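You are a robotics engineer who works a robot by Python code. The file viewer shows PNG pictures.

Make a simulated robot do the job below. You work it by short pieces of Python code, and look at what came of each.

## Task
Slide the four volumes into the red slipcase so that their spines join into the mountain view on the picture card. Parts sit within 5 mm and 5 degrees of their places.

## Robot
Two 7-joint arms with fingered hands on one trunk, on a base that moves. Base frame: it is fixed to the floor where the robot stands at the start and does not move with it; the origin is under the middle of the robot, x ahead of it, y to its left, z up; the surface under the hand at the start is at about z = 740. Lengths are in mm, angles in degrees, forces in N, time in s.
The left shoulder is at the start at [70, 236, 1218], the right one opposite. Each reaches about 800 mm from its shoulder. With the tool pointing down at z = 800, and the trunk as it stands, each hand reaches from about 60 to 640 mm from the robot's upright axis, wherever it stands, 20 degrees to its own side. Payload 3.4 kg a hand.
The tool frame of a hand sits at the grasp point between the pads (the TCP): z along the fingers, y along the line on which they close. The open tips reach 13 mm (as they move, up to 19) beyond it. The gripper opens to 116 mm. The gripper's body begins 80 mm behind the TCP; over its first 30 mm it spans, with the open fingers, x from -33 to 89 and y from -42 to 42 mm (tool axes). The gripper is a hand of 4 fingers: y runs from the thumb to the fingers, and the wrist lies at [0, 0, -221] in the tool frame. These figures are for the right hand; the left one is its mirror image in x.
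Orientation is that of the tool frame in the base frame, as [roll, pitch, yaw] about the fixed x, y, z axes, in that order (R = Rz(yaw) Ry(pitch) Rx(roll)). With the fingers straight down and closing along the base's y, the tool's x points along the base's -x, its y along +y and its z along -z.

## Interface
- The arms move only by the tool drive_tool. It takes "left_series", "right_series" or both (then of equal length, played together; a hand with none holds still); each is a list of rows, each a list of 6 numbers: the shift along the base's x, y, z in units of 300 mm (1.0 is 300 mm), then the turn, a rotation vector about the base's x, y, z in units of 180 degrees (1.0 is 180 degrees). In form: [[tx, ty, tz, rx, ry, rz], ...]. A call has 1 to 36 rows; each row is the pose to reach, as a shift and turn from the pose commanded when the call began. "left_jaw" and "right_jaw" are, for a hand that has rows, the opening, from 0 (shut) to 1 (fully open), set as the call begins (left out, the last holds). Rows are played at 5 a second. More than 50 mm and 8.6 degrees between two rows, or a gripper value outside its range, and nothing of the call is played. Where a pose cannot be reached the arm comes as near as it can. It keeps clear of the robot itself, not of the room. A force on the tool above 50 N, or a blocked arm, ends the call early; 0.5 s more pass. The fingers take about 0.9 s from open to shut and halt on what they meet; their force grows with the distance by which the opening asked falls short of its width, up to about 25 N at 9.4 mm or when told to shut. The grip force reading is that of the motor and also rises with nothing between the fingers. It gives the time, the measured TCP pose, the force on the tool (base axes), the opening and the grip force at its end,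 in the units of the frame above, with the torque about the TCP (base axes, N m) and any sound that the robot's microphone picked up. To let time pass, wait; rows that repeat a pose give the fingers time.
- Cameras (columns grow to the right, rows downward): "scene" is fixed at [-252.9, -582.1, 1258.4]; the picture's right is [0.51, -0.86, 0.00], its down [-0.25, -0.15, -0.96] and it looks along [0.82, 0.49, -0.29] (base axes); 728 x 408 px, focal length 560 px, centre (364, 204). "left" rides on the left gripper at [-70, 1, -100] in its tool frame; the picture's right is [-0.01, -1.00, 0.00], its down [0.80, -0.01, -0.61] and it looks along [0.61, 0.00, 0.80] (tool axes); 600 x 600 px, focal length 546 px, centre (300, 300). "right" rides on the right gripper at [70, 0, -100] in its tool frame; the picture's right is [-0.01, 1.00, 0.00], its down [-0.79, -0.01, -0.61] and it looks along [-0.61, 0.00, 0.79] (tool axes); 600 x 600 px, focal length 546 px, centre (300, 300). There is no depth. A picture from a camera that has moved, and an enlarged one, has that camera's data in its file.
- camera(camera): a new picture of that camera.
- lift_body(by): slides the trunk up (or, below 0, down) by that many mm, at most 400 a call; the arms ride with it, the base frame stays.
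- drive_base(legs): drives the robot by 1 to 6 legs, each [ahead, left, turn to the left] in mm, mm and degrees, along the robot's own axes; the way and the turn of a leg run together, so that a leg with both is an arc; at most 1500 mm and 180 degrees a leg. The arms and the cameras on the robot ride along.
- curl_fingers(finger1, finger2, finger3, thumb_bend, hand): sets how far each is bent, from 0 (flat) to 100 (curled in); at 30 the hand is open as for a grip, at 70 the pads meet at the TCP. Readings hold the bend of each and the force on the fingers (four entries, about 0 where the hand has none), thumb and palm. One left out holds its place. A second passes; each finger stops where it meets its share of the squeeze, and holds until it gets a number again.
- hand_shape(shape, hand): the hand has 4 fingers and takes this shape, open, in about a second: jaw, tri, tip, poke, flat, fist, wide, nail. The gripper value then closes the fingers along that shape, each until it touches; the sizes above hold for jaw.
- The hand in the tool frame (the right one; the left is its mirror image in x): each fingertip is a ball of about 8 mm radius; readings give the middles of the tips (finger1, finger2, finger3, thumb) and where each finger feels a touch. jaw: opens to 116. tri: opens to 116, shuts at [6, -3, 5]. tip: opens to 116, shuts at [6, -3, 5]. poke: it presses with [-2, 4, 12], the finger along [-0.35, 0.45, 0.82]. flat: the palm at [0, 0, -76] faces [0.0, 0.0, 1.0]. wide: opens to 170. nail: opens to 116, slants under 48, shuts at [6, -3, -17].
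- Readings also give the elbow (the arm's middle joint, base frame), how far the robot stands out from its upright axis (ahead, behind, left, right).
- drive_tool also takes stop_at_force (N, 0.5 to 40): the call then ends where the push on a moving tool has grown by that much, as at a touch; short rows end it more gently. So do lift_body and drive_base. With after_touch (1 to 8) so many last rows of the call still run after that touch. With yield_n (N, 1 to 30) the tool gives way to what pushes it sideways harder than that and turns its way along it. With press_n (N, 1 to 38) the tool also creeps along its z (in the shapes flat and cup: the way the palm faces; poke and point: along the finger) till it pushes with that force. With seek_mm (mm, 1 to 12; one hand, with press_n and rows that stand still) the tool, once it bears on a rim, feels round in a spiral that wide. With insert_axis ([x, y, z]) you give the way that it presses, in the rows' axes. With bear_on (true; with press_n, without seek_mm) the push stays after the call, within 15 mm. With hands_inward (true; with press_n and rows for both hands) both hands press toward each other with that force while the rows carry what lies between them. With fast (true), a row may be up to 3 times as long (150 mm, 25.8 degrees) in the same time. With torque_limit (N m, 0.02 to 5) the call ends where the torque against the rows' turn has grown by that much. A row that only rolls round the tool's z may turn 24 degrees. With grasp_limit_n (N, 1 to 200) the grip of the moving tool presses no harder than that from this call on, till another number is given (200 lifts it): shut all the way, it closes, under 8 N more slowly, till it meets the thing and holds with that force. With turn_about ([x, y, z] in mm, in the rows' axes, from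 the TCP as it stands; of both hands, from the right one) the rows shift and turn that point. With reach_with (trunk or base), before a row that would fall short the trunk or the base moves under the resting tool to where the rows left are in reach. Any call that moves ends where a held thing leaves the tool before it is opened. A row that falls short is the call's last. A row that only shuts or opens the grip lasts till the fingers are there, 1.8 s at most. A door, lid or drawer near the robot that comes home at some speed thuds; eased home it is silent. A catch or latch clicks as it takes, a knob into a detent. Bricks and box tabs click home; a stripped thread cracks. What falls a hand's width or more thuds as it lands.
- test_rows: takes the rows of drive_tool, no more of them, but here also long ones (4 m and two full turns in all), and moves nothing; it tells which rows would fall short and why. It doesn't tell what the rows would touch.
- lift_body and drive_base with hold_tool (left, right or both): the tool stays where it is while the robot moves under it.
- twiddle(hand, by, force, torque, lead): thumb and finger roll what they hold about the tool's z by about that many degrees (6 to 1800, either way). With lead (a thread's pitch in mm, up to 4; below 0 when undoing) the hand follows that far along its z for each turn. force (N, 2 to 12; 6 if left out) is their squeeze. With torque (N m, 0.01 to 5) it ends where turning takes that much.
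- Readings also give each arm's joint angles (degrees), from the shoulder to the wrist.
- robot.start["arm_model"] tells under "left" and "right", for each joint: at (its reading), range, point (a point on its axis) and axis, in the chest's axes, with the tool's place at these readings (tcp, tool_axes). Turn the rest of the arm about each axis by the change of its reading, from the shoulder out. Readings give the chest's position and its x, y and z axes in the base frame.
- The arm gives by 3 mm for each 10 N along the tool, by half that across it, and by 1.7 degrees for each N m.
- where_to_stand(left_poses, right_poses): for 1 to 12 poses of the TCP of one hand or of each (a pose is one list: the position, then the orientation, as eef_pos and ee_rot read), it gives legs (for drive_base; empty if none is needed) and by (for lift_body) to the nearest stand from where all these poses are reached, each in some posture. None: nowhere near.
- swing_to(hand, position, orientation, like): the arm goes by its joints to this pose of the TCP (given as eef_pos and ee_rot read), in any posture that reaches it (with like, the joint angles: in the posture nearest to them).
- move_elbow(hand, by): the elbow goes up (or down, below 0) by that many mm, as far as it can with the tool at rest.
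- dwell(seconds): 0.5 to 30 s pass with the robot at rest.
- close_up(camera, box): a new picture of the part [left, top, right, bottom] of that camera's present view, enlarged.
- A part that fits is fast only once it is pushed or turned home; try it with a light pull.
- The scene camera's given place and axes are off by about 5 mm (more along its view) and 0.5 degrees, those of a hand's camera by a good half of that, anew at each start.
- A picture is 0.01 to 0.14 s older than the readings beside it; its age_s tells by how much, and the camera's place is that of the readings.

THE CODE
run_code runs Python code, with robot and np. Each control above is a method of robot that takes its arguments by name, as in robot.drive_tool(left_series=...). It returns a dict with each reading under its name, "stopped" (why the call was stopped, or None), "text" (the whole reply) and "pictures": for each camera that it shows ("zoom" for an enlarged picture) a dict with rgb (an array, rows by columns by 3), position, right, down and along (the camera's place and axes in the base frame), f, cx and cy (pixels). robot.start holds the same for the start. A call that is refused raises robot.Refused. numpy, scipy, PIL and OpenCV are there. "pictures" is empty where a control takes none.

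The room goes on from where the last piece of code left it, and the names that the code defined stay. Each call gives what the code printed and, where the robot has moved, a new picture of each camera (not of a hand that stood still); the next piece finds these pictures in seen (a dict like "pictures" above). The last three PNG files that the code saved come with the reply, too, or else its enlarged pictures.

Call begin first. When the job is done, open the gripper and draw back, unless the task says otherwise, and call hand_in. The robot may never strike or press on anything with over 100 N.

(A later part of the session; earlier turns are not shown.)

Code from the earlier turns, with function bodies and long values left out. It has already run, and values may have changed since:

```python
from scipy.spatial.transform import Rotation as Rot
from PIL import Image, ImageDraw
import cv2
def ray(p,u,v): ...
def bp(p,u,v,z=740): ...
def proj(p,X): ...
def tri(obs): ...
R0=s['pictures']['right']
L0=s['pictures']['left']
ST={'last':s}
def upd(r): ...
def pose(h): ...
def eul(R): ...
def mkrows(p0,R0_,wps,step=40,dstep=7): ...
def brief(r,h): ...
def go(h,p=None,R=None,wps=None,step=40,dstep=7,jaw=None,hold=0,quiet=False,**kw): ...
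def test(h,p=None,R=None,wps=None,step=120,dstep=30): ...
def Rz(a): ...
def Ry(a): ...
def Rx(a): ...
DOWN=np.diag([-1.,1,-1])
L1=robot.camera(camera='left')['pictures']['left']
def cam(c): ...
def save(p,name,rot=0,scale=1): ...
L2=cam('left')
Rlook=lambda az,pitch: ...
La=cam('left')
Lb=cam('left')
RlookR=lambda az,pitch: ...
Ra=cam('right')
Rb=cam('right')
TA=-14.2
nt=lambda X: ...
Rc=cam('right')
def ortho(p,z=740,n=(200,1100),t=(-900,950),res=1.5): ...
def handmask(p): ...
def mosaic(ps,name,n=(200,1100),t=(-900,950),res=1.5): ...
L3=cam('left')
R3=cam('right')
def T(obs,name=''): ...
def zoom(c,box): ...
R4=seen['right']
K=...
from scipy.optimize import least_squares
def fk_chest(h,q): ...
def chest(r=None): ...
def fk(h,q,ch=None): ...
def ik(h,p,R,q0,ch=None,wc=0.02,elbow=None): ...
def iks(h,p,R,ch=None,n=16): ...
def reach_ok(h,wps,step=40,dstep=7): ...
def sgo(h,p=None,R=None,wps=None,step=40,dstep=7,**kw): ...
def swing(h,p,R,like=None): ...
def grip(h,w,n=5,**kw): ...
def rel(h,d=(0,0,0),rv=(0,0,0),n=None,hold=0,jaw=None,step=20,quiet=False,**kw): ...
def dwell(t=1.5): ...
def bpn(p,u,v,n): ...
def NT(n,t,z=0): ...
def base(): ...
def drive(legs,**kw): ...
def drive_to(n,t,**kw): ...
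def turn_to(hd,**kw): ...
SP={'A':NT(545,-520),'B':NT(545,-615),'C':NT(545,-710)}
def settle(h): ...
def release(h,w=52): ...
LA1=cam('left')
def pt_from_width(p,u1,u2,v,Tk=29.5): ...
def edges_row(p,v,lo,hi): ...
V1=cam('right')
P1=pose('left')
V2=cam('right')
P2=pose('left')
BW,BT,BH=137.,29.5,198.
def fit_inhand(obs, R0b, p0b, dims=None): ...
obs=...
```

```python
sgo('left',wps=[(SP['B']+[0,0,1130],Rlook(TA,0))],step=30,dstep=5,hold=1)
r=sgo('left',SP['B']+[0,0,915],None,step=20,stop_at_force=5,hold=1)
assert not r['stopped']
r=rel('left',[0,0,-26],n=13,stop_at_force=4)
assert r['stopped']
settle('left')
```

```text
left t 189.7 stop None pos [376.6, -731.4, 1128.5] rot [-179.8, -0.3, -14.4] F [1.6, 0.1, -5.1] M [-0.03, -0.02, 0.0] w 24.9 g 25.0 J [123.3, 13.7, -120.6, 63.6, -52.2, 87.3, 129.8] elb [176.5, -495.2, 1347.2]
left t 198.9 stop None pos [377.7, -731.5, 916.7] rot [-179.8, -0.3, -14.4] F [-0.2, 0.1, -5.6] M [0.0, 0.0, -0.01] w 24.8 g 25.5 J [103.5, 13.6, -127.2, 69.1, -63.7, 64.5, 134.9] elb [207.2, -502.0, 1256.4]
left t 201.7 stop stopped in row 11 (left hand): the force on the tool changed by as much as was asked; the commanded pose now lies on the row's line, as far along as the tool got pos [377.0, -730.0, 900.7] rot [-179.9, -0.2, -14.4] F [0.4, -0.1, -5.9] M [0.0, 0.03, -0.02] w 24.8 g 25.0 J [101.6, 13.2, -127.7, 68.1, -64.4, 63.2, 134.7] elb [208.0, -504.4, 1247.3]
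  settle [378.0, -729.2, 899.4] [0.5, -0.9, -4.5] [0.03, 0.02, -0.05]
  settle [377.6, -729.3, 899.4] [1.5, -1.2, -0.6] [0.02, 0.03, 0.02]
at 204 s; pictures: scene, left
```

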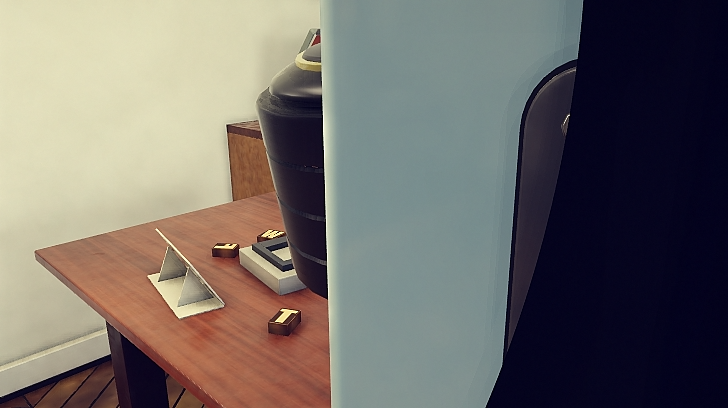

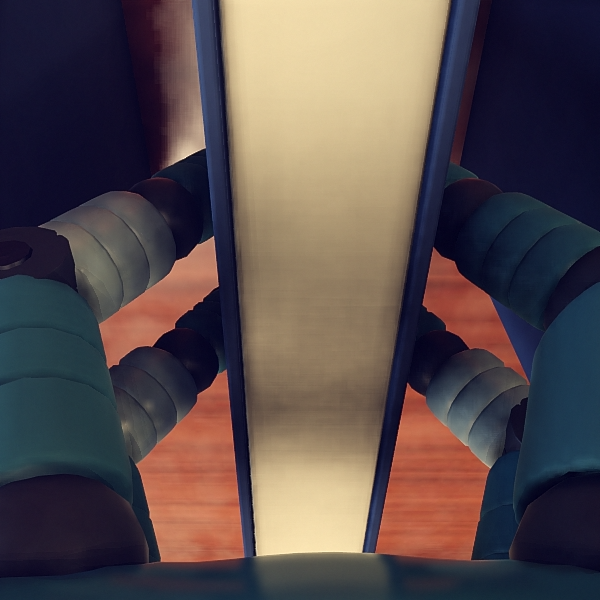

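```python
release('left',48)
rel('left',[0,0,80],step=20)
sgo('left',NT(380,-540,1150),Rlook(TA-20,0),step=30)
LA2=cam('left');save(LA2,'b.png',180)
sgo('right',wps=[(NT(380,-900,1170),RlookR(TA,0)),(NT(300,-1050,1200),RlookR(TA-45,5))],step=40,dstep=7)
```

```text
left t 206.4 stop None pos [376.7, -730.8, 900.0] rot [-179.8, -0.3, -14.4] F [0.4, 0.0, -0.5] M [-0.04, 0.0, 0.02] w 32.6 g 0.0 J [101.6, 13.2, -127.7, 68.3, -64.5, 63.1, 134.9] elb [208.0, -504.4, 1247.3]
  fingers [0.0, 0.0, 0.1, 0.1, 0.0, 0.0] [[-18.5, 24.4, 3.8], [19.0, 23.3, 4.9], [18.9, -22.6, 4.7], [-19.3, -25.6, 4.7]]
left t 207.6 stop None pos [376.7, -730.8, 900.1] rot [-179.8, -0.3, -14.4] F [-0.1, 0.3, 0.3] M [0.02, 0.01, 0.01] w 47.6 g 0.0 J [101.6, 13.2, -127.7, 68.3, -64.5, 63.1, 134.9] elb [208.0, -504.4, 1247.3]
  fingers [0.1, 0.0, 0.1, 0.0, 0.1, 0.0] [[-18.8, 31.7, 3.1], [19.9, 31.7, 5.1], [18.9, -31.9, 5.3], [-18.4, -31.9, 5.1]]
left t 209.0 stop None pos [376.9, -730.3, 976.5] rot [-179.8, -0.3, -14.4] F [-0.4, 0.8, 0.1] M [0.02, -0.02, 0.01] w 47.9 g 0.0 J [109.7, 15.5, -124.2, 71.1, -61.6, 70.9, 134.6] elb [200.6, -492.4, 1289.5]
left t 211.3 stop None pos [237.6, -617.5, 1149.9] rot [179.7, 0.3, -34.1] F [0.4, 0.9, 0.1] M [0.02, 0.02, 0.02] w 47.9 g 0.1 J [141.1, 46.9, -117.9, 113.1, -54.9, 89.0, 127.3] elb [114.9, -333.4, 1363.7]
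right hand would fall short: row 17, 18 (row 17: joint 1, 7 at its end (1 is at the shoulder); short by 9.0 mm and 3.0 degrees; another posture of the arm reaches the last pose; with reach_with the robot looks for a place from which the rows are in reach)
right fingertips at the last pose, as now bent (base frame): [[81.0, -1042.0, 1194.0], [100.0, -1074.0, 1197.0], [-13.0, -1142.0, 1196.0], [-32.0, -1110.0, 1194.0]]
Traceback (most recent call last):
  File "code37", line 6, in <module>
    sgo('right',wps=[(NT(380,-900,1170),RlookR(TA,0)),(NT(300,-1050,1200),RlookR(TA-45,5))],step=40,dstep=7)
    ~~~^^^^^^^^^^^^^^^^^^^^^^^^^^^^^^^^^^^^^^^^^^^^^^^^^^^^^^^^^^^^^^^^^^^^^^^^^^^^^^^^^^^^^^^^^^^^^^^^^^^^^
  File "code17", line 10, in sgo
    if not reach_ok(h,wps,step,dstep): raise RuntimeError('not in reach')
                                       ^^^^^^^^^^^^^^^^^^^^^^^^^^^^^^^^^^
RuntimeError: not in reach
at 211 s; pictures: scene, left, b.png
```

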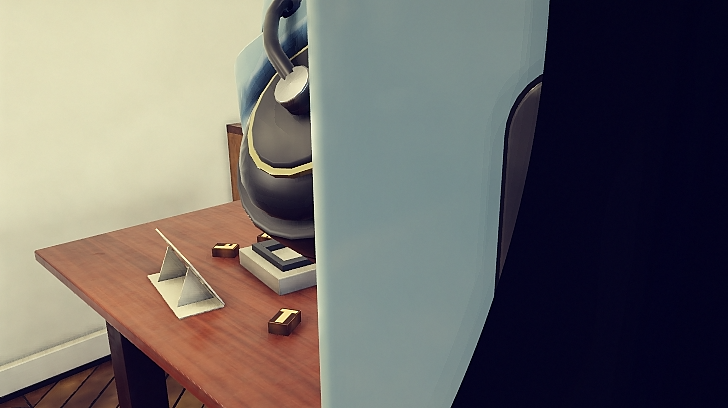

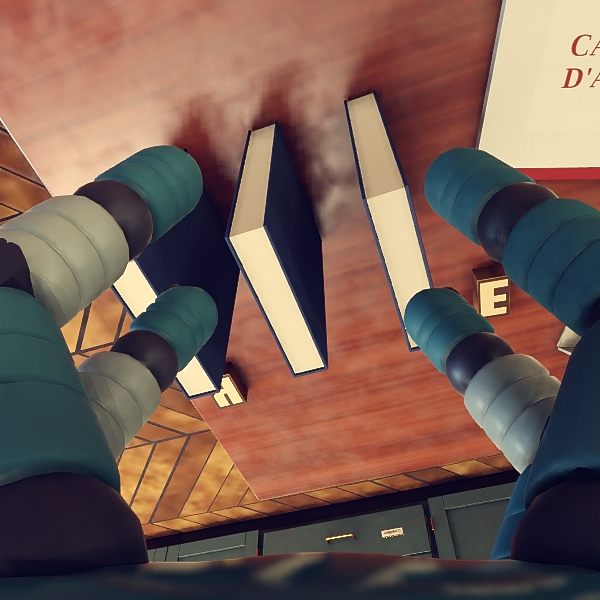

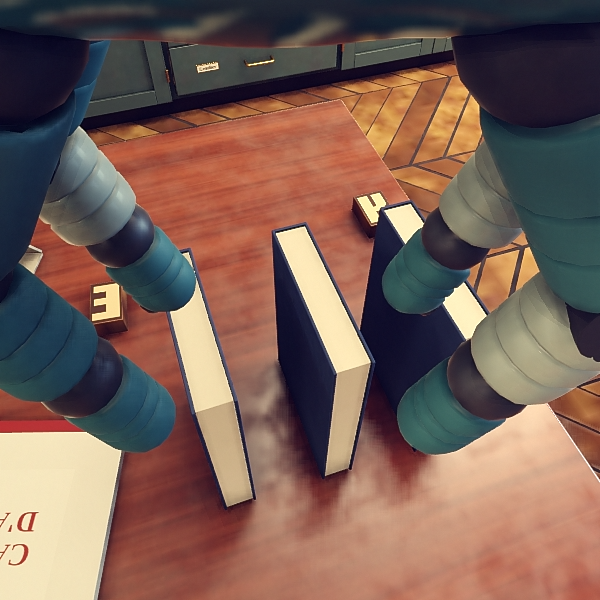

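```python
sgo('right',wps=[(NT(380,-900,1170),RlookR(TA,0)),(NT(340,-1000,1170),RlookR(TA-30,0))],step=40,dstep=7)
RP=cam('right')
grip('left',116,n=3)
o=ortho(RP,0,(-300,2300),(-2400,-400),4);Image.fromarray(o).save('a.png')
```

```text
right t 215.2 stop None pos [84.0, -1052.3, 1169.4] rot [179.7, 0.0, 135.9] F [-0.5, 0.5, 0.2] M [0.0, 0.03, 0.01] w 114.3 g 0.1 J [124.6, 73.0, -91.5, 120.3, -64.1, 111.2, 172.2] elb [-152.0, -1204.8, 1269.9]
left t 217.2 stop None pos [235.8, -618.6, 1149.8] rot [179.8, 0.2, -34.0] F [-0.8, -0.5, -0.7] M [-0.02, 0.0, 0.02] w 115.5 g 0.0 J [141.1, 46.7, -117.8, 112.9, -54.9, 89.1, 127.4] elb [116.9, -338.0, 1359.7]
  fingers [0.0, 0.1, 0.0, 0.0, 0.0, 0.1] [[-18.8, 65.5, 5.2], [20.1, 65.7, 5.6], [19.0, -66.2, 4.9], [-18.4, -65.7, 4.5]]
at 217 s; pictures: scene, right, left, a.png
```

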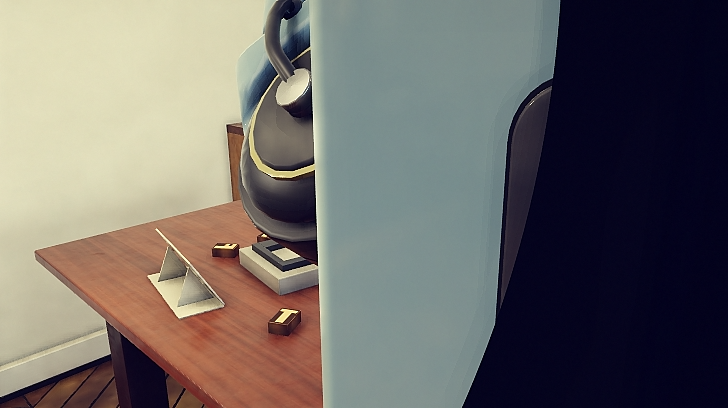

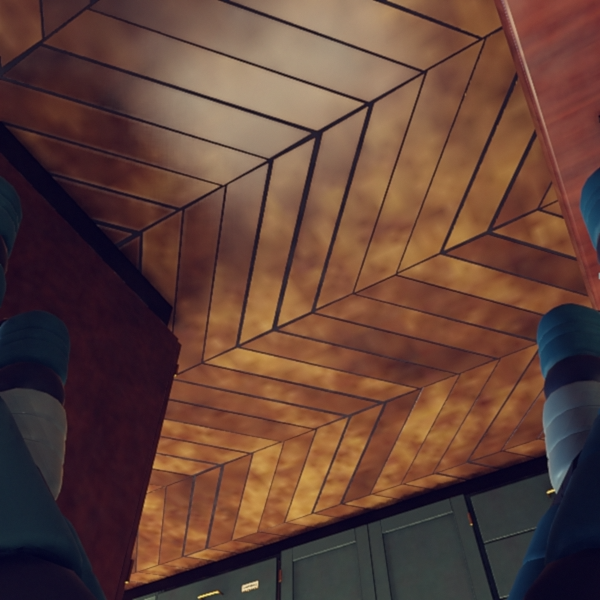

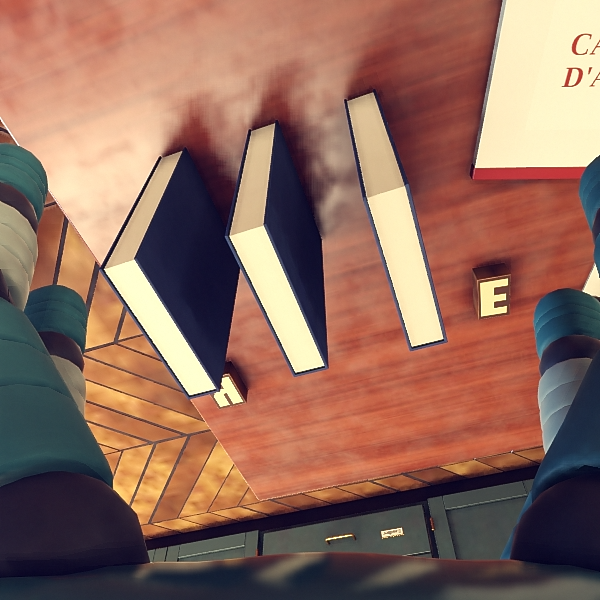

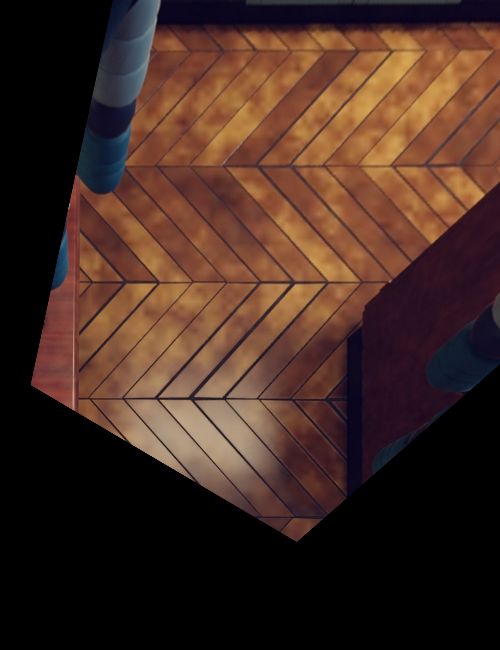

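```python
b=base();bn,bt=nt(np.r_[b[:2],0])[:2]
sgo('right',NT(bn+420,bt-170,1170),RlookR(TA,0))
sgo('left',NT(bn+420,bt+170,1170),Rlook(TA,0))
r=upd(robot.lift_body(by=80));print(r['stands out'],r['left_elbow'],r['right_elbow'])
drive_to(-60,-1300)
if not ST['last']['stopped']: drive_to(100,-1310)
```

```text
right t 219.5 stop None pos [178.4, -961.5, 1169.8] rot [-180.0, -0.3, 165.7] F [0.4, 0.4, 0.4] M [0.01, 0.0, 0.01] w 114.3 g 0.0 J [119.2, 46.7, -91.9, 104.9, -65.3, 103.3, 151.0] elb [-44.3, -1156.8, 1311.1]
left t 220.5 stop None pos [263.2, -631.2, 1171.6] rot [179.9, 0.3, -14.1] F [1.1, 0.1, 0.4] M [0.02, 0.02, -0.02] w 115.5 g 0.1 J [141.6, 41.1, -119.0, 104.0, -52.4, 90.0, 142.8] elb [120.8, -358.5, 1378.3]
[472.0, 263.0, 471.0, 480.0] [120.7, -356.7, 1460.5] [-47.7, -1154.1, 1392.0]
drive stop None [ -377.2 -1250.6   -13.7] nt [  -59. -1305.     0.] out [473.0, 263.0, 470.0, 481.0] FL [-0.7, -1.2, 1.0] FR [0.0, -1.2, 0.2]
drive stop None [ -221.  -1298.4   -13.7] nt [  104. -1313.     0.] out [475.0, 263.0, 470.0, 480.0] FL [-0.3, 0.2, 0.3] FR [-0.3, 0.5, -0.2]
at 228 s; pictures: scene, right, left
```

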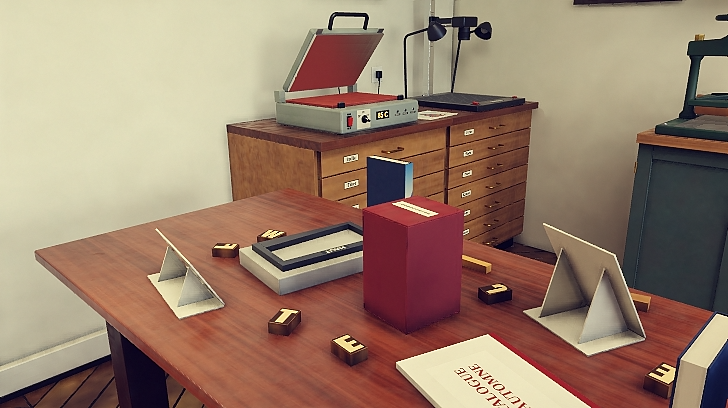

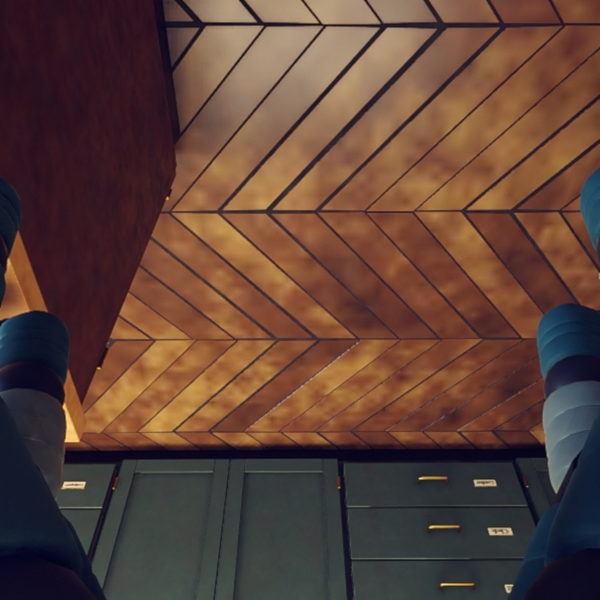

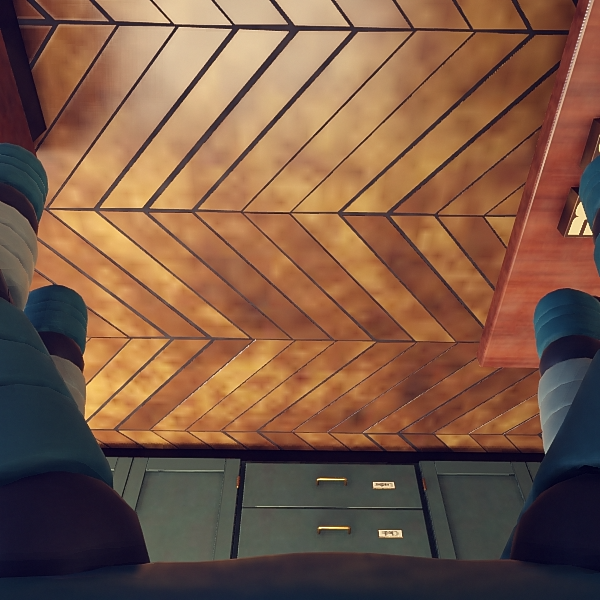

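```python
drive_to(1520,-1310)
if not ST['last']['stopped']: turn_to(TA+90)
```

```text
drive stop None [ 1177.9 -1624.8   -12.1] nt [ 1540. -1286.     0.] out [472.0, 263.0, 471.0, 480.0] FL [-0.6, -0.1, 0.1] FR [-0.2, 0.4, -0.4]
drive stop None [ 1170.1 -1626.3    75.9] nt [ 1533. -1290.     0.] out [473.0, 263.0, 471.0, 479.0] FL [0.0, -0.1, 0.4] FR [0.3, 0.1, -0.1]
at 241 s; pictures: scene, right, left
```

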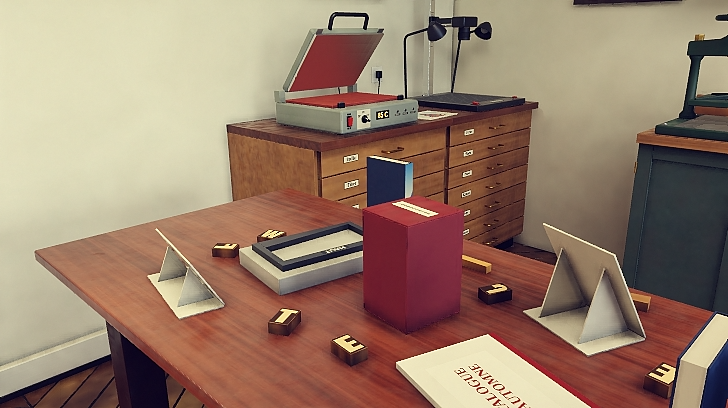

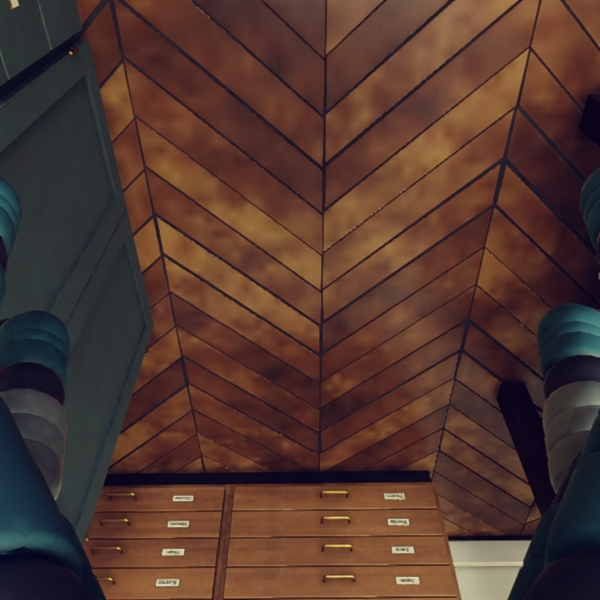

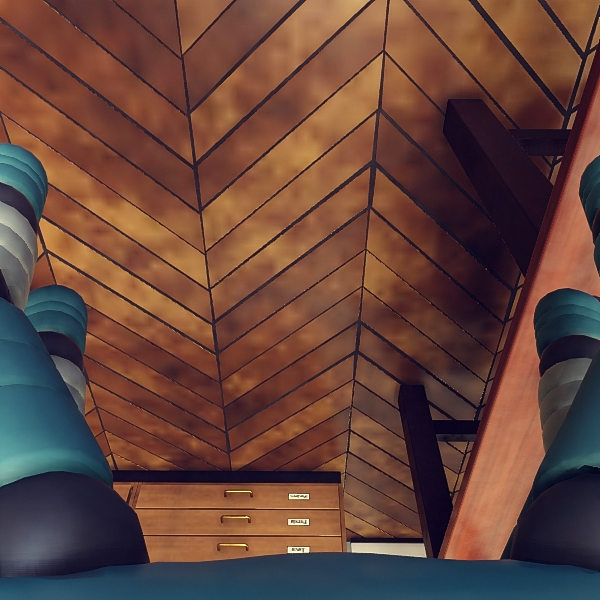

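```python
p=seen['left'];print([nt(bp(p,*uv,0)) for uv in[(448,99),(482,99),(443,131),(400,385),(424,385)]])
drive_to(1520,-420)
if not ST['last']['stopped']: turn_to(TA+180)
print(nt(pose('left')[0]),nt(pose('right')[0]))
FA=TA+180
save(cam('left'),'a.png',180);save(cam('right'),'b.png',180)
```

```text
[array([1017., -521.,    0.]), array([ 934., -521.,    0.]), array([1016., -442.,    0.]), array([1022.,  469.,    0.]), array([937., 469.,   0.])]
drive stop None [1390.1 -780.9   75. ] nt [1539. -416.    0.] out [472.0, 263.0, 470.0, 481.0] FL [1.2, 0.6, -0.3] FR [0.1, 0.4, -0.5]
drive stop None [1392.2 -779.1  166. ] nt [1541. -414.    0.] out [473.0, 263.0, 471.0, 479.0] FL [0.3, -1.0, 0.3] FR [-0.1, 0.7, 0.3]
[1116. -584. 1252.] [1115. -243. 1249.]
at 251 s; pictures: scene, right, left, a.png, b.png
```

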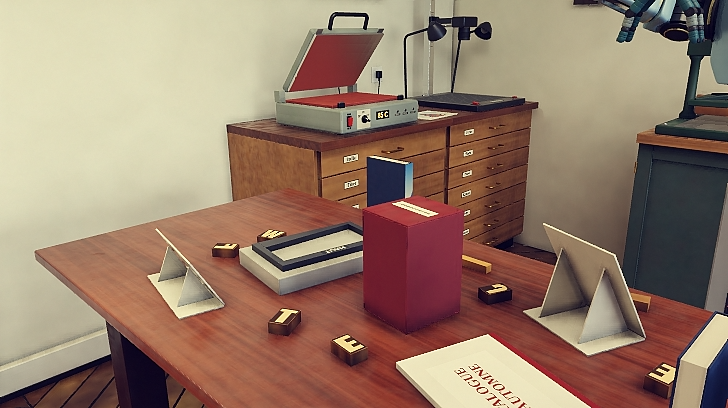

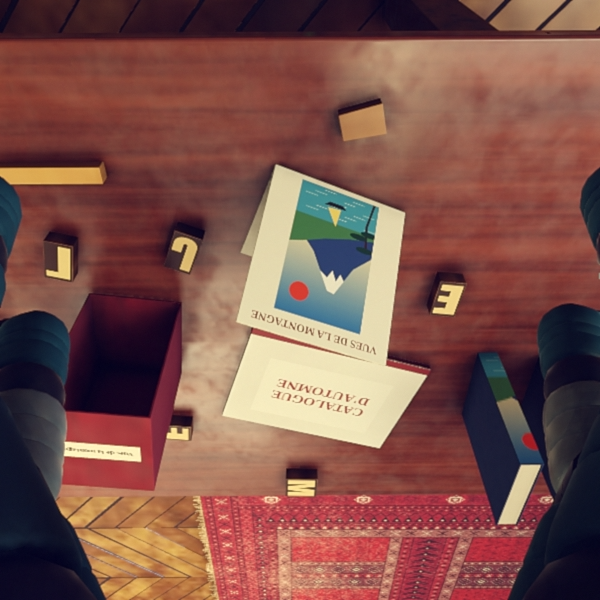

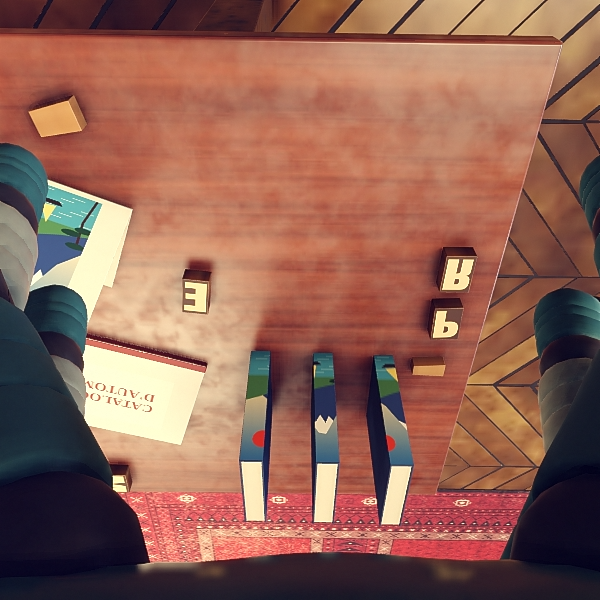

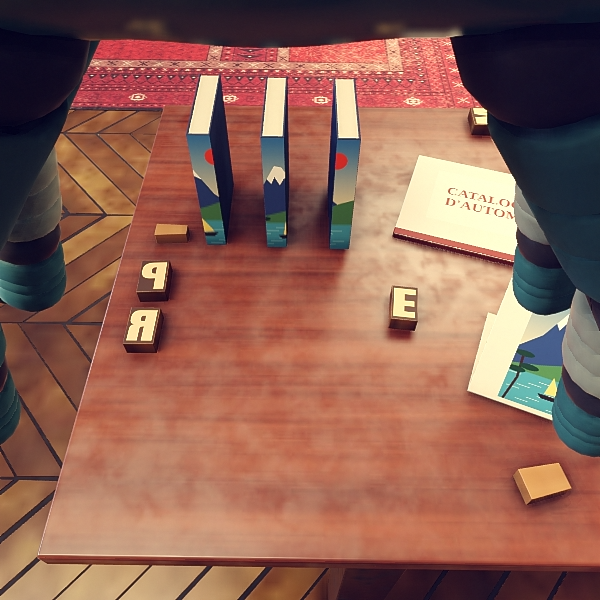

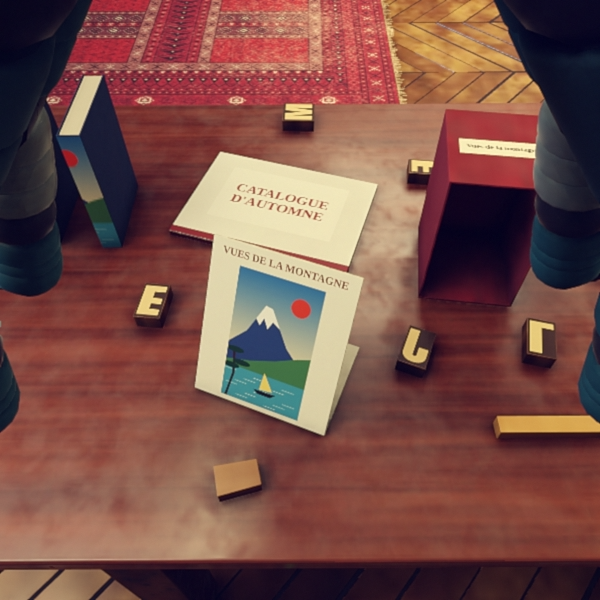

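```python
RF1=seen['right'];LF1=seen['left']
z=zoom('right',[225,155,425,375]);save(z,'a.png',180)
z=zoom('left',[230,335,430,535]);save(z,'b.png',180)
z=zoom('right',[40,280,240,500]);save(z,'c.png',180)
```

```text
at 251 s; pictures: a.png, b.png, c.png
```

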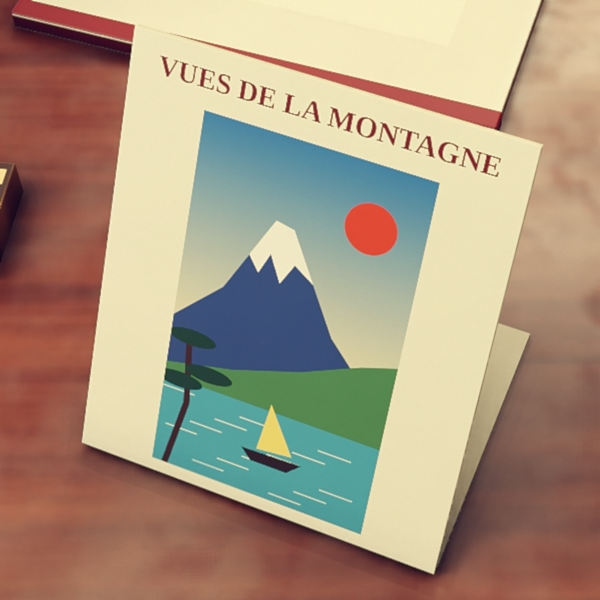

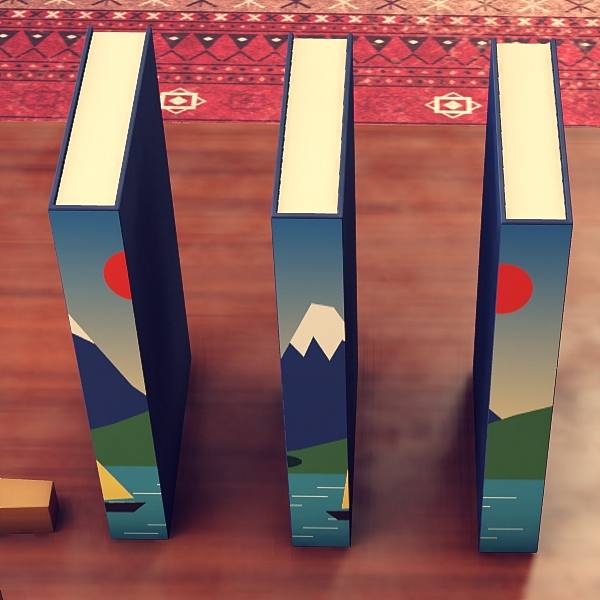

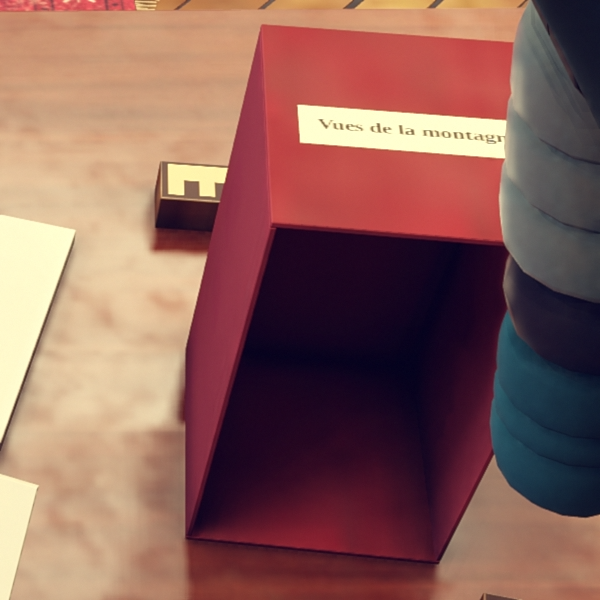

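```python
drive_to(1430,-100)
r=upd(robot.lift_body(by=-130));print(r['chest position'])
CA=-22.8   # azimuth of the mouth's normal
mC=np.array([np.cos(np.radians(CA)),np.sin(np.radians(CA)),0]);lC=np.array([-mC[1],mC[0],0])
M0=(K[2]+K[3])/2;M0[2]=740
def CS(m,l,z): return M0+m*mC+l*lC+np.array([0,0,z])
def cs(X): d=np.array(X)-M0;return np.array([d@mC,d@lC,d[2]])
print(nt(pose('left')[0]),nt(pose('right')[0]))
r=sgo('right',CS(215,0,290),RlookR(CA+180,10),hold=2,dstep=6)
RF2=cam('right');save(RF2,'a.png',180)
```

```text
drive stop None [1357.5 -452.   166.6] nt [1427. -105.    0.] out [471.0, 263.0, 473.0, 478.0] FL [1.1, -0.8, 1.0] FR [-0.2, 0.1, -0.1]
[1352.5, -449.4, 1162.2]
[1003. -276. 1122.] [1001.   63. 1121.]
right t 257.0 stop None pos [906.2, -271.9, 1025.9] rot [-180.0, 9.9, -22.6] F [-0.7, -0.5, -0.4] M [-0.03, -0.02, 0.01] w 114.3 g 0.0 J [111.1, 28.1, -99.5, 100.0, -81.5, 85.7, 169.7] elb [1135.5, -50.3, 1250.6]
at 257 s; pictures: scene, right, left, a.png
```

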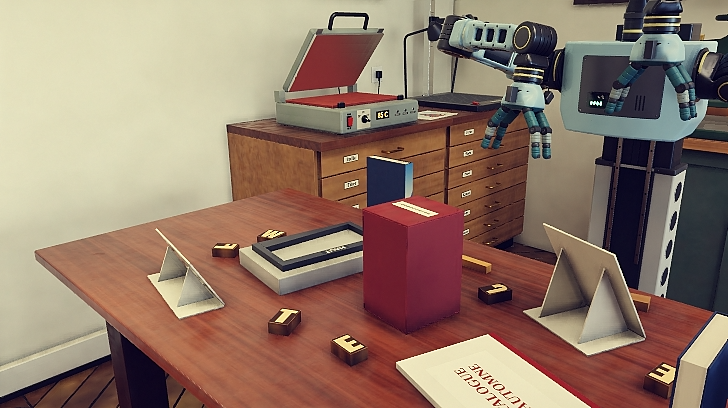

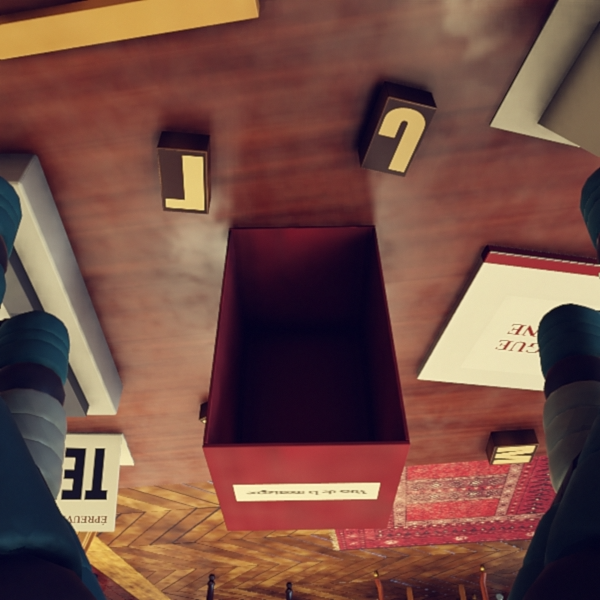

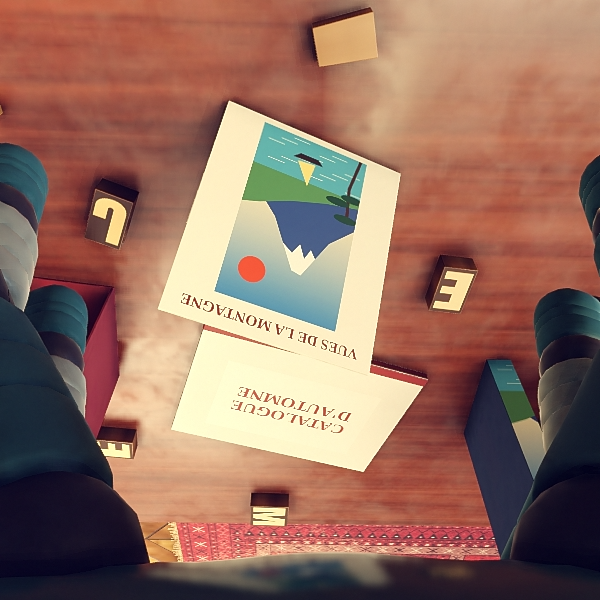

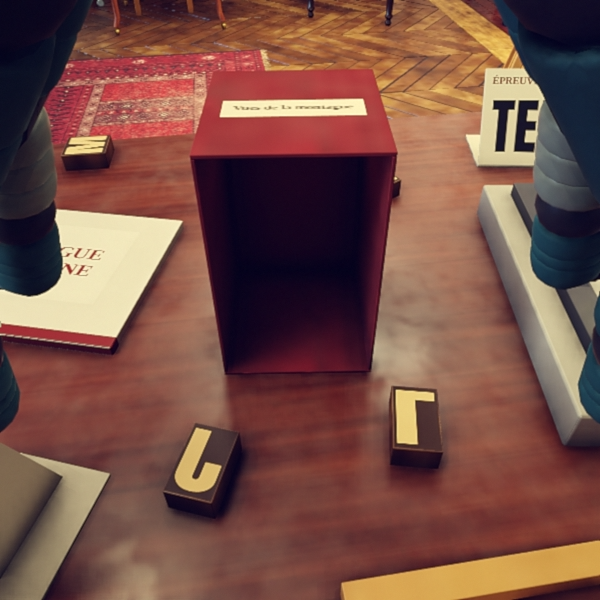

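```python
for nm,uvs,z in(('Jtop',[(387,96),(437,106),(405,177),(360,165)],763),('Jfoot',[(381,82),(432,91),(358,148)],740),('Ltop',[(157,147),(209,150),(209,213),(163,210)],763),('Lfoot',[(162,131),(210,134)],740),('stick',[(258,18),(0,58)],755),('mouth foot',[(229,227),(375,225)],740),('mouth top',[(203,446),(410,444)],945),('card',[(492,127)],742)):
    print(nm,[cs(bp(RF2,*uv,z)) for uv in uvs])
Z=[zoom('right',[190,395,290,495]),zoom('right',[330,395,430,495]),zoom('right',[205,190,305,290]),zoom('right',[310,190,410,290])]
def grid(ps,name,gain=1,rot=0,cols=2):
    ims=[Image.fromarray(np.clip((np.asarray(p['rgb'])/255.)**(1/gain)*255,0,255).astype(np.uint8)).rotate(rot,expand=True) for p in ps]
    w,h=ims[0].size;rows=(len(ims)+cols-1)//cols;o=Image.new('RGB',(w*min(cols,len(ims)),h*rows))
    for i,m in enumerate(ims):o.paste(m,(w*(i%cols),h*(i//cols)))
    o.save(name)
grid(Z,'a.png',1.8)
print([(z['f'],z['cx'],z['cy']) for z in Z])
```

```text
Jtop [array([127.3, -58.2,  23. ]), array([119.9, -93. ,  23. ]), array([ 62.7, -78.9,  23. ]), array([ 73.6, -44. ,  23. ])]
Jfoot [array([125.9, -56.6,   0. ]), array([119.1, -93.5,   0. ]), array([ 73.6, -44.2,   0. ])]
Ltop [array([ 89.9, 103.7,  23. ]), array([87.1, 66.5, 23. ]), array([29.7, 73.9, 23. ]), array([ 33. , 110.2,  23. ])]
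Lfoot [array([ 89.3, 104.1,   0. ]), array([86.5, 68.4,  0. ])]
stick [array([174.5,  25.7,  15. ]), array([151.2, 195. ,  15. ])]
mouth foot [array([-3.9, 63.3,  0. ]), array([ -2.8, -64.5,   0. ])]
mouth top [array([-12.5,  62.9, 205. ]), array([-11.2, -68. , 205. ])]
card [array([  91.8, -142.4,    2. ])]
[(3277.0, 660.0, -570.0), (3277.0, -180.0, -570.0), (3277.0, 570.0, 660.0), (3277.0, -60.0, 660.0)]
at 257 s; pictures: a.png
```

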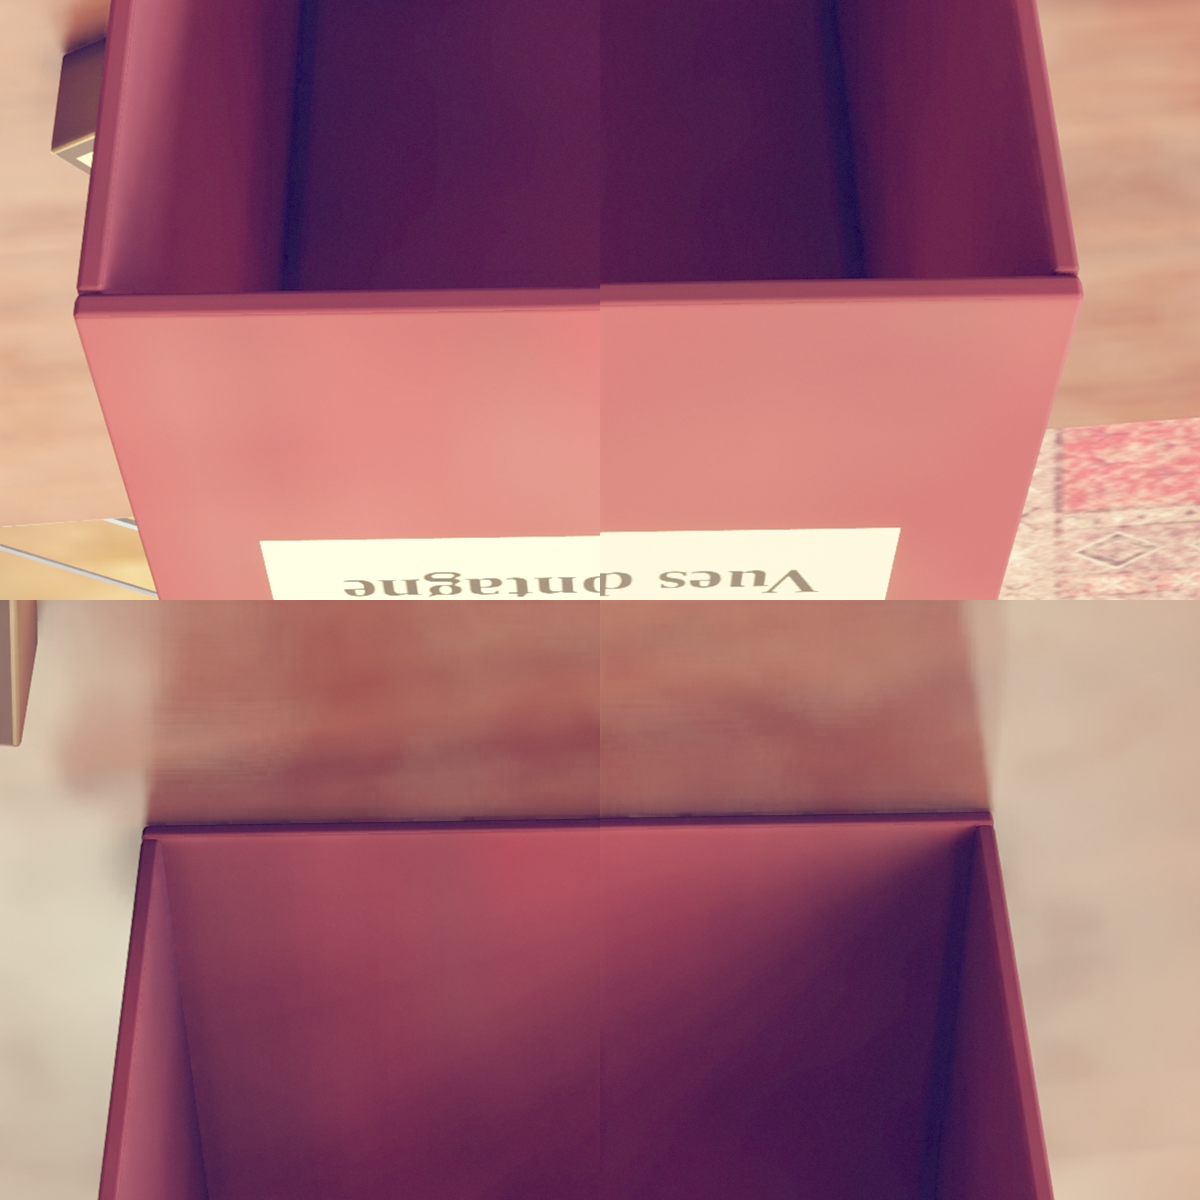

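```python
CAL={'right':[RF1,RF2,R0,R3,R4],'left':[LF1,L1,L2,L3,seen['left'],LA1,LA2]}
RCfn=lambda az,p,roll=0: Rz(az)@Rx(roll)@Ry(-p)@DOWN
sgo('left',NT(1080,-420,1150),Rlook(FA,0))
views=[(CS(120,60,330),RCfn(CA+195,-5)),(CS(60,200,330),RCfn(CA+235,0)),(CS(-20,230,320),RCfn(CA+270,0)),(CS(60,100,380),RCfn(CA+260,-15,15)),(CS(120,-20,380),RCfn(CA+240,-15,-15)),(CS(220,120,290),RCfn(CA+205,15)),(CS(280,20,230),RCfn(CA+185,30))]
for p,R in views:
    if reach_ok('right',[(p,R)]):
        go('right',p,R,hold=2);CAL['right'].append(cam('right'))
grid(CAL['right'][5:],'a.png',1,180,4)
```

```text
left t 259.1 stop None pos [944.6, -672.0, 1149.9] rot [179.9, 0.0, 165.7] F [-0.1, 0.3, 0.1] M [-0.04, -0.01, -0.04] w 115.5 g 0.0 J [154.9, 72.2, -120.8, 116.2, -59.2, 110.2, 133.7] elb [1115.0, -896.5, 1251.0]
right t 261.3 stop None pos [835.7, -173.7, 1072.9] rot [-179.7, -4.8, -8.1] F [0.3, 0.1, 0.7] M [-0.03, 0.0, 0.01] w 114.3 g 0.1 J [108.0, 18.8, -97.3, 54.4, -73.1, 103.0, 120.6] elb [1108.5, -86.0, 1243.5]
right t 263.2 stop None pos [840.6, -27.8, 1069.0] rot [179.7, -0.1, 32.3] F [0.2, 0.2, -0.6] M [0.02, -0.01, -0.01] w 114.3 g 0.1 J [106.8, 32.4, -96.7, 50.6, -80.2, 100.8, 62.5] elb [1141.9, -32.8, 1230.2]
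right hand would fall short: row 3, 4, 5 (row 3: the arm is stretched; short by 18.0 mm and 7.0 degrees; no clear posture reaches the last pose from here; it does with the base 100.0 mm ahead and 0.0 to the left; it does with the tool turned by [12.0, 28.0, 0.0] degrees about the base axes; with reach_with the robot looks for a place from which the rows are in reach)
right fingertips at the last pose, as now bent (base frame): [[842.0, 24.0, 1056.0], [827.0, -11.0, 1057.0], [705.0, 40.0, 1056.0], [720.0, 74.0, 1057.0]]
right hand would fall short: row 2, 3, 4, 5 (row 2: the arm is stretched; short by 9.0 mm and 3.0 degrees; no clear posture reaches the last pose from here; it does with the base 100.0 mm ahead and 0.0 to the left and the trunk moved by 150.0; with reach_with the robot looks for a place from which the rows are in reach)
right fingertips at the last pose, as now bent (base frame): [[861.0, -137.0, 1139.0], [843.0, -169.0, 1129.0], [736.0, -100.0, 1094.0], [753.0, -69.0, 1104.0]]
right hand would fall short: row 6 (row 6: the arm is stretched; short by 16.0 mm and 1.0 degrees; the last pose is in reach with the trunk moved by 50.0 mm; with reach_with the robot looks for a place from which the rows are in reach)
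right fingertips at the last pose, as now bent (base frame): [[860.0, -292.0, 1104.0], [829.0, -312.0, 1095.0], [752.0, -210.0, 1128.0], [782.0, -191.0, 1138.0]]
right t 264.9 stop None pos [951.9, -162.9, 1031.3] rot [-179.9, 14.9, 2.3] F [0.7, -1.0, 0.4] M [0.01, -0.03, 0.0] w 114.3 g 0.0 J [110.5, 57.4, -96.9, 118.4, -86.2, 83.4, 135.2] elb [1237.1, 41.2, 1218.6]
right t 266.9 stop None pos [971.3, -276.5, 968.5] rot [179.9, 30.0, -17.9] F [-0.5, -0.8, 0.3] M [0.01, -0.02, -0.03] w 114.3 g 0.0 J [58.3, 30.1, -63.0, 132.9, -137.9, 114.9, 173.1] elb [1156.8, -39.2, 1039.7]
at 267 s; pictures: scene, right, left
```

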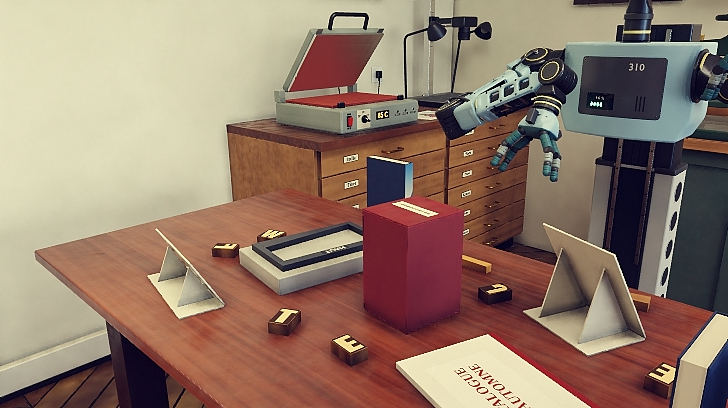

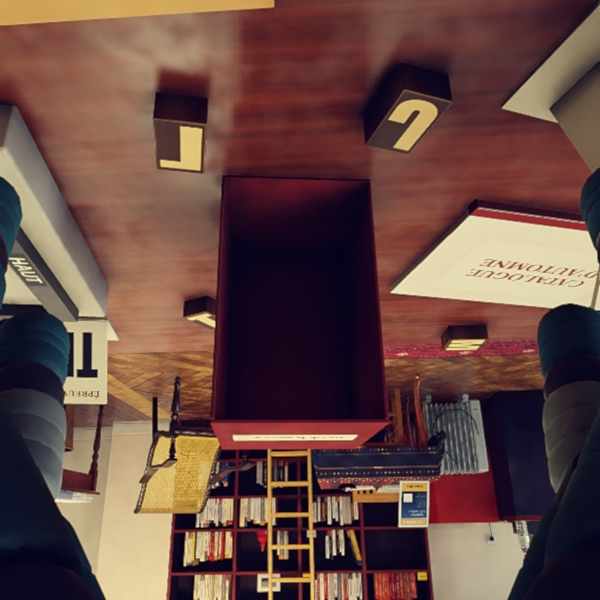

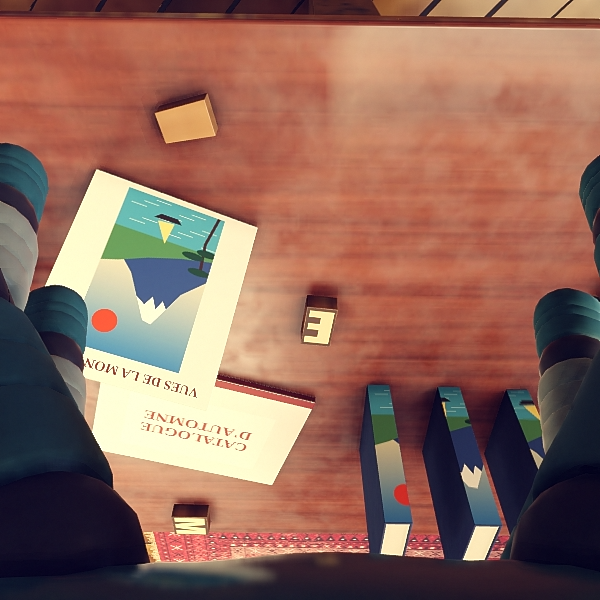

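```python
sgo('right',CS(200,120,350),RCfn(CA+205,0));CAL['right'].append(cam('right'))
CAL['left']+=[cam('left'),L0,La,Lb];CAL['right']+=[Ra,Rb,Rc,V1,V2,RP]
def camRt(p):
    A=np.array([p['right'],p['down'],p['along']],float).T;U,_,Vt=np.linalg.svd(A);return U@Vt,np.array(p['position'],float)
print(CAL['right'][0]['right'],CAL['right'][0]['position'])
sift=cv2.SIFT_create(nfeatures=3000,contrastThreshold=0.02)
IM=[(c,p) for c in CAL for p in CAL[c]]
def feats(p):
    g=cv2.cvtColor(np.asarray(p['rgb']).astype(np.uint8),cv2.COLOR_RGB2GRAY)
    m=handmask(p)['rgb'][...,0]
    k,d=sift.detectAndCompute(g,m);return np.array([x.pt for x in k])+0.5-0.25,d
FT=[feats(p) for c,p in IM]
def rays(p,uv,R): 
    d=np.c_[(uv[:,0]-p['cx'])/p['f'],(uv[:,1]-p['cy'])/p['f'],np.ones(len(uv))];d/=np.linalg.norm(d,axis=1)[:,None];return d@R.T
def epi(d1,o1,d2,o2):
    b=o2-o1;b=b/np.linalg.norm(b);n1=np.cross(b,d1);n2=np.cross(b,d2)
    return 546*np.einsum('ij,ij->i',n1,d2)/np.sqrt((n1**2).sum(1)+(n2**2).sum(1))
bf=cv2.BFMatcher();PAIRS=[]
for i in range(len(IM)):
    for j in range(i+1,len(IM)):
        Ri,oi=camRt(IM[i][1]);Rj,oj=camRt(IM[j][1])
        if np.linalg.norm(oi-oj)<60: continue
        ms=[a for a,b in bf.knnMatch(FT[i][1],FT[j][1],k=2) if a.distance<0.72*b.distance]
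        if len(ms)<6: continue
        u1=FT[i][0][[m.queryIdx for m in ms]];u2=FT[j][0][[m.trainIdx for m in ms]]
        e=epi(rays(IM[i][1],u1,Ri),oi,rays(IM[j][1],u2,Rj),oj);k=(np.abs(e)<8)&(np.linalg.norm(u1-u2,axis=1)>3)
        if k.sum()>=6: PAIRS.append((i,j,u1[k],u2[k]))
print(len(IM),len(PAIRS),sum(len(p[2]) for p in PAIRS))
print([(i,j,len(a)) for i,j,a,b in PAIRS])
```

```text
right t 268.6 stop None pos [936.7, -154.8, 1091.6] rot [179.8, 0.1, 2.2] F [0.3, 0.5, 0.1] M [0.0, 0.01, 0.04] w 114.3 g 0.1 J [96.1, 42.4, -70.5, 94.5, -83.1, 112.8, 128.4] elb [1168.7, 4.8, 1187.7]
[-0.3 -1.  -0. ] [1089.9 -526.3 1348.6]
27 76 2010
[(0, 1, 11), (0, 2, 8), (0, 4, 10), (0, 5, 12), (0, 6, 9), (0, 9, 24), (0, 16, 43), (0, 20, 122), (0, 21, 16), (0, 22, 8), (0, 23, 55), (0, 24, 16), (1, 5, 18), (1, 6, 6), (1, 7, 20), (1, 8, 23), (1, 9, 13), (2, 3, 27), (2, 4, 49), (2, 5, 14), (2, 9, 9), (2, 10, 27), (2, 18, 7), (2, 21, 25), (2, 22, 6), (3, 4, 25), (3, 5, 18), (3, 9, 10), (3, 13, 79), (3, 14, 83), (3, 21, 21), (4, 5, 12), (4, 6, 8), (4, 9, 10), (4, 13, 6), (4, 17, 7), (4, 20, 7), (4, 21, 22), (4, 22, 7), (5, 7, 20), (5, 9, 59), (5, 21, 16), (5, 23, 6), (6, 7, 12), (6, 9, 14), (6, 16, 8), (6, 17, 18), (6, 18, 28), (6, 23, 6), (7, 8, 31), (7, 9, 94), (8, 9, 6), (9, 21, 19), (10, 12, 7), (10, 15, 16), (10, 22, 17), (11, 12, 196), (11, 15, 39), (11, 21, 29), (11, 22, 22), (12, 15, 98), (12, 21, 37), (12, 22, 17), (14, 19, 6), (15, 21, 13), (15, 22, 30), (16, 20, 22), (16, 23, 33), (17, 18, 11), (17, 26, 21), (20, 21, 23), (20, 23, 76), (21, 22, 25), (21, 23, 6), (22, 23, 7), (25, 26, 29)]
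at 269 s; pictures: scene, right
```

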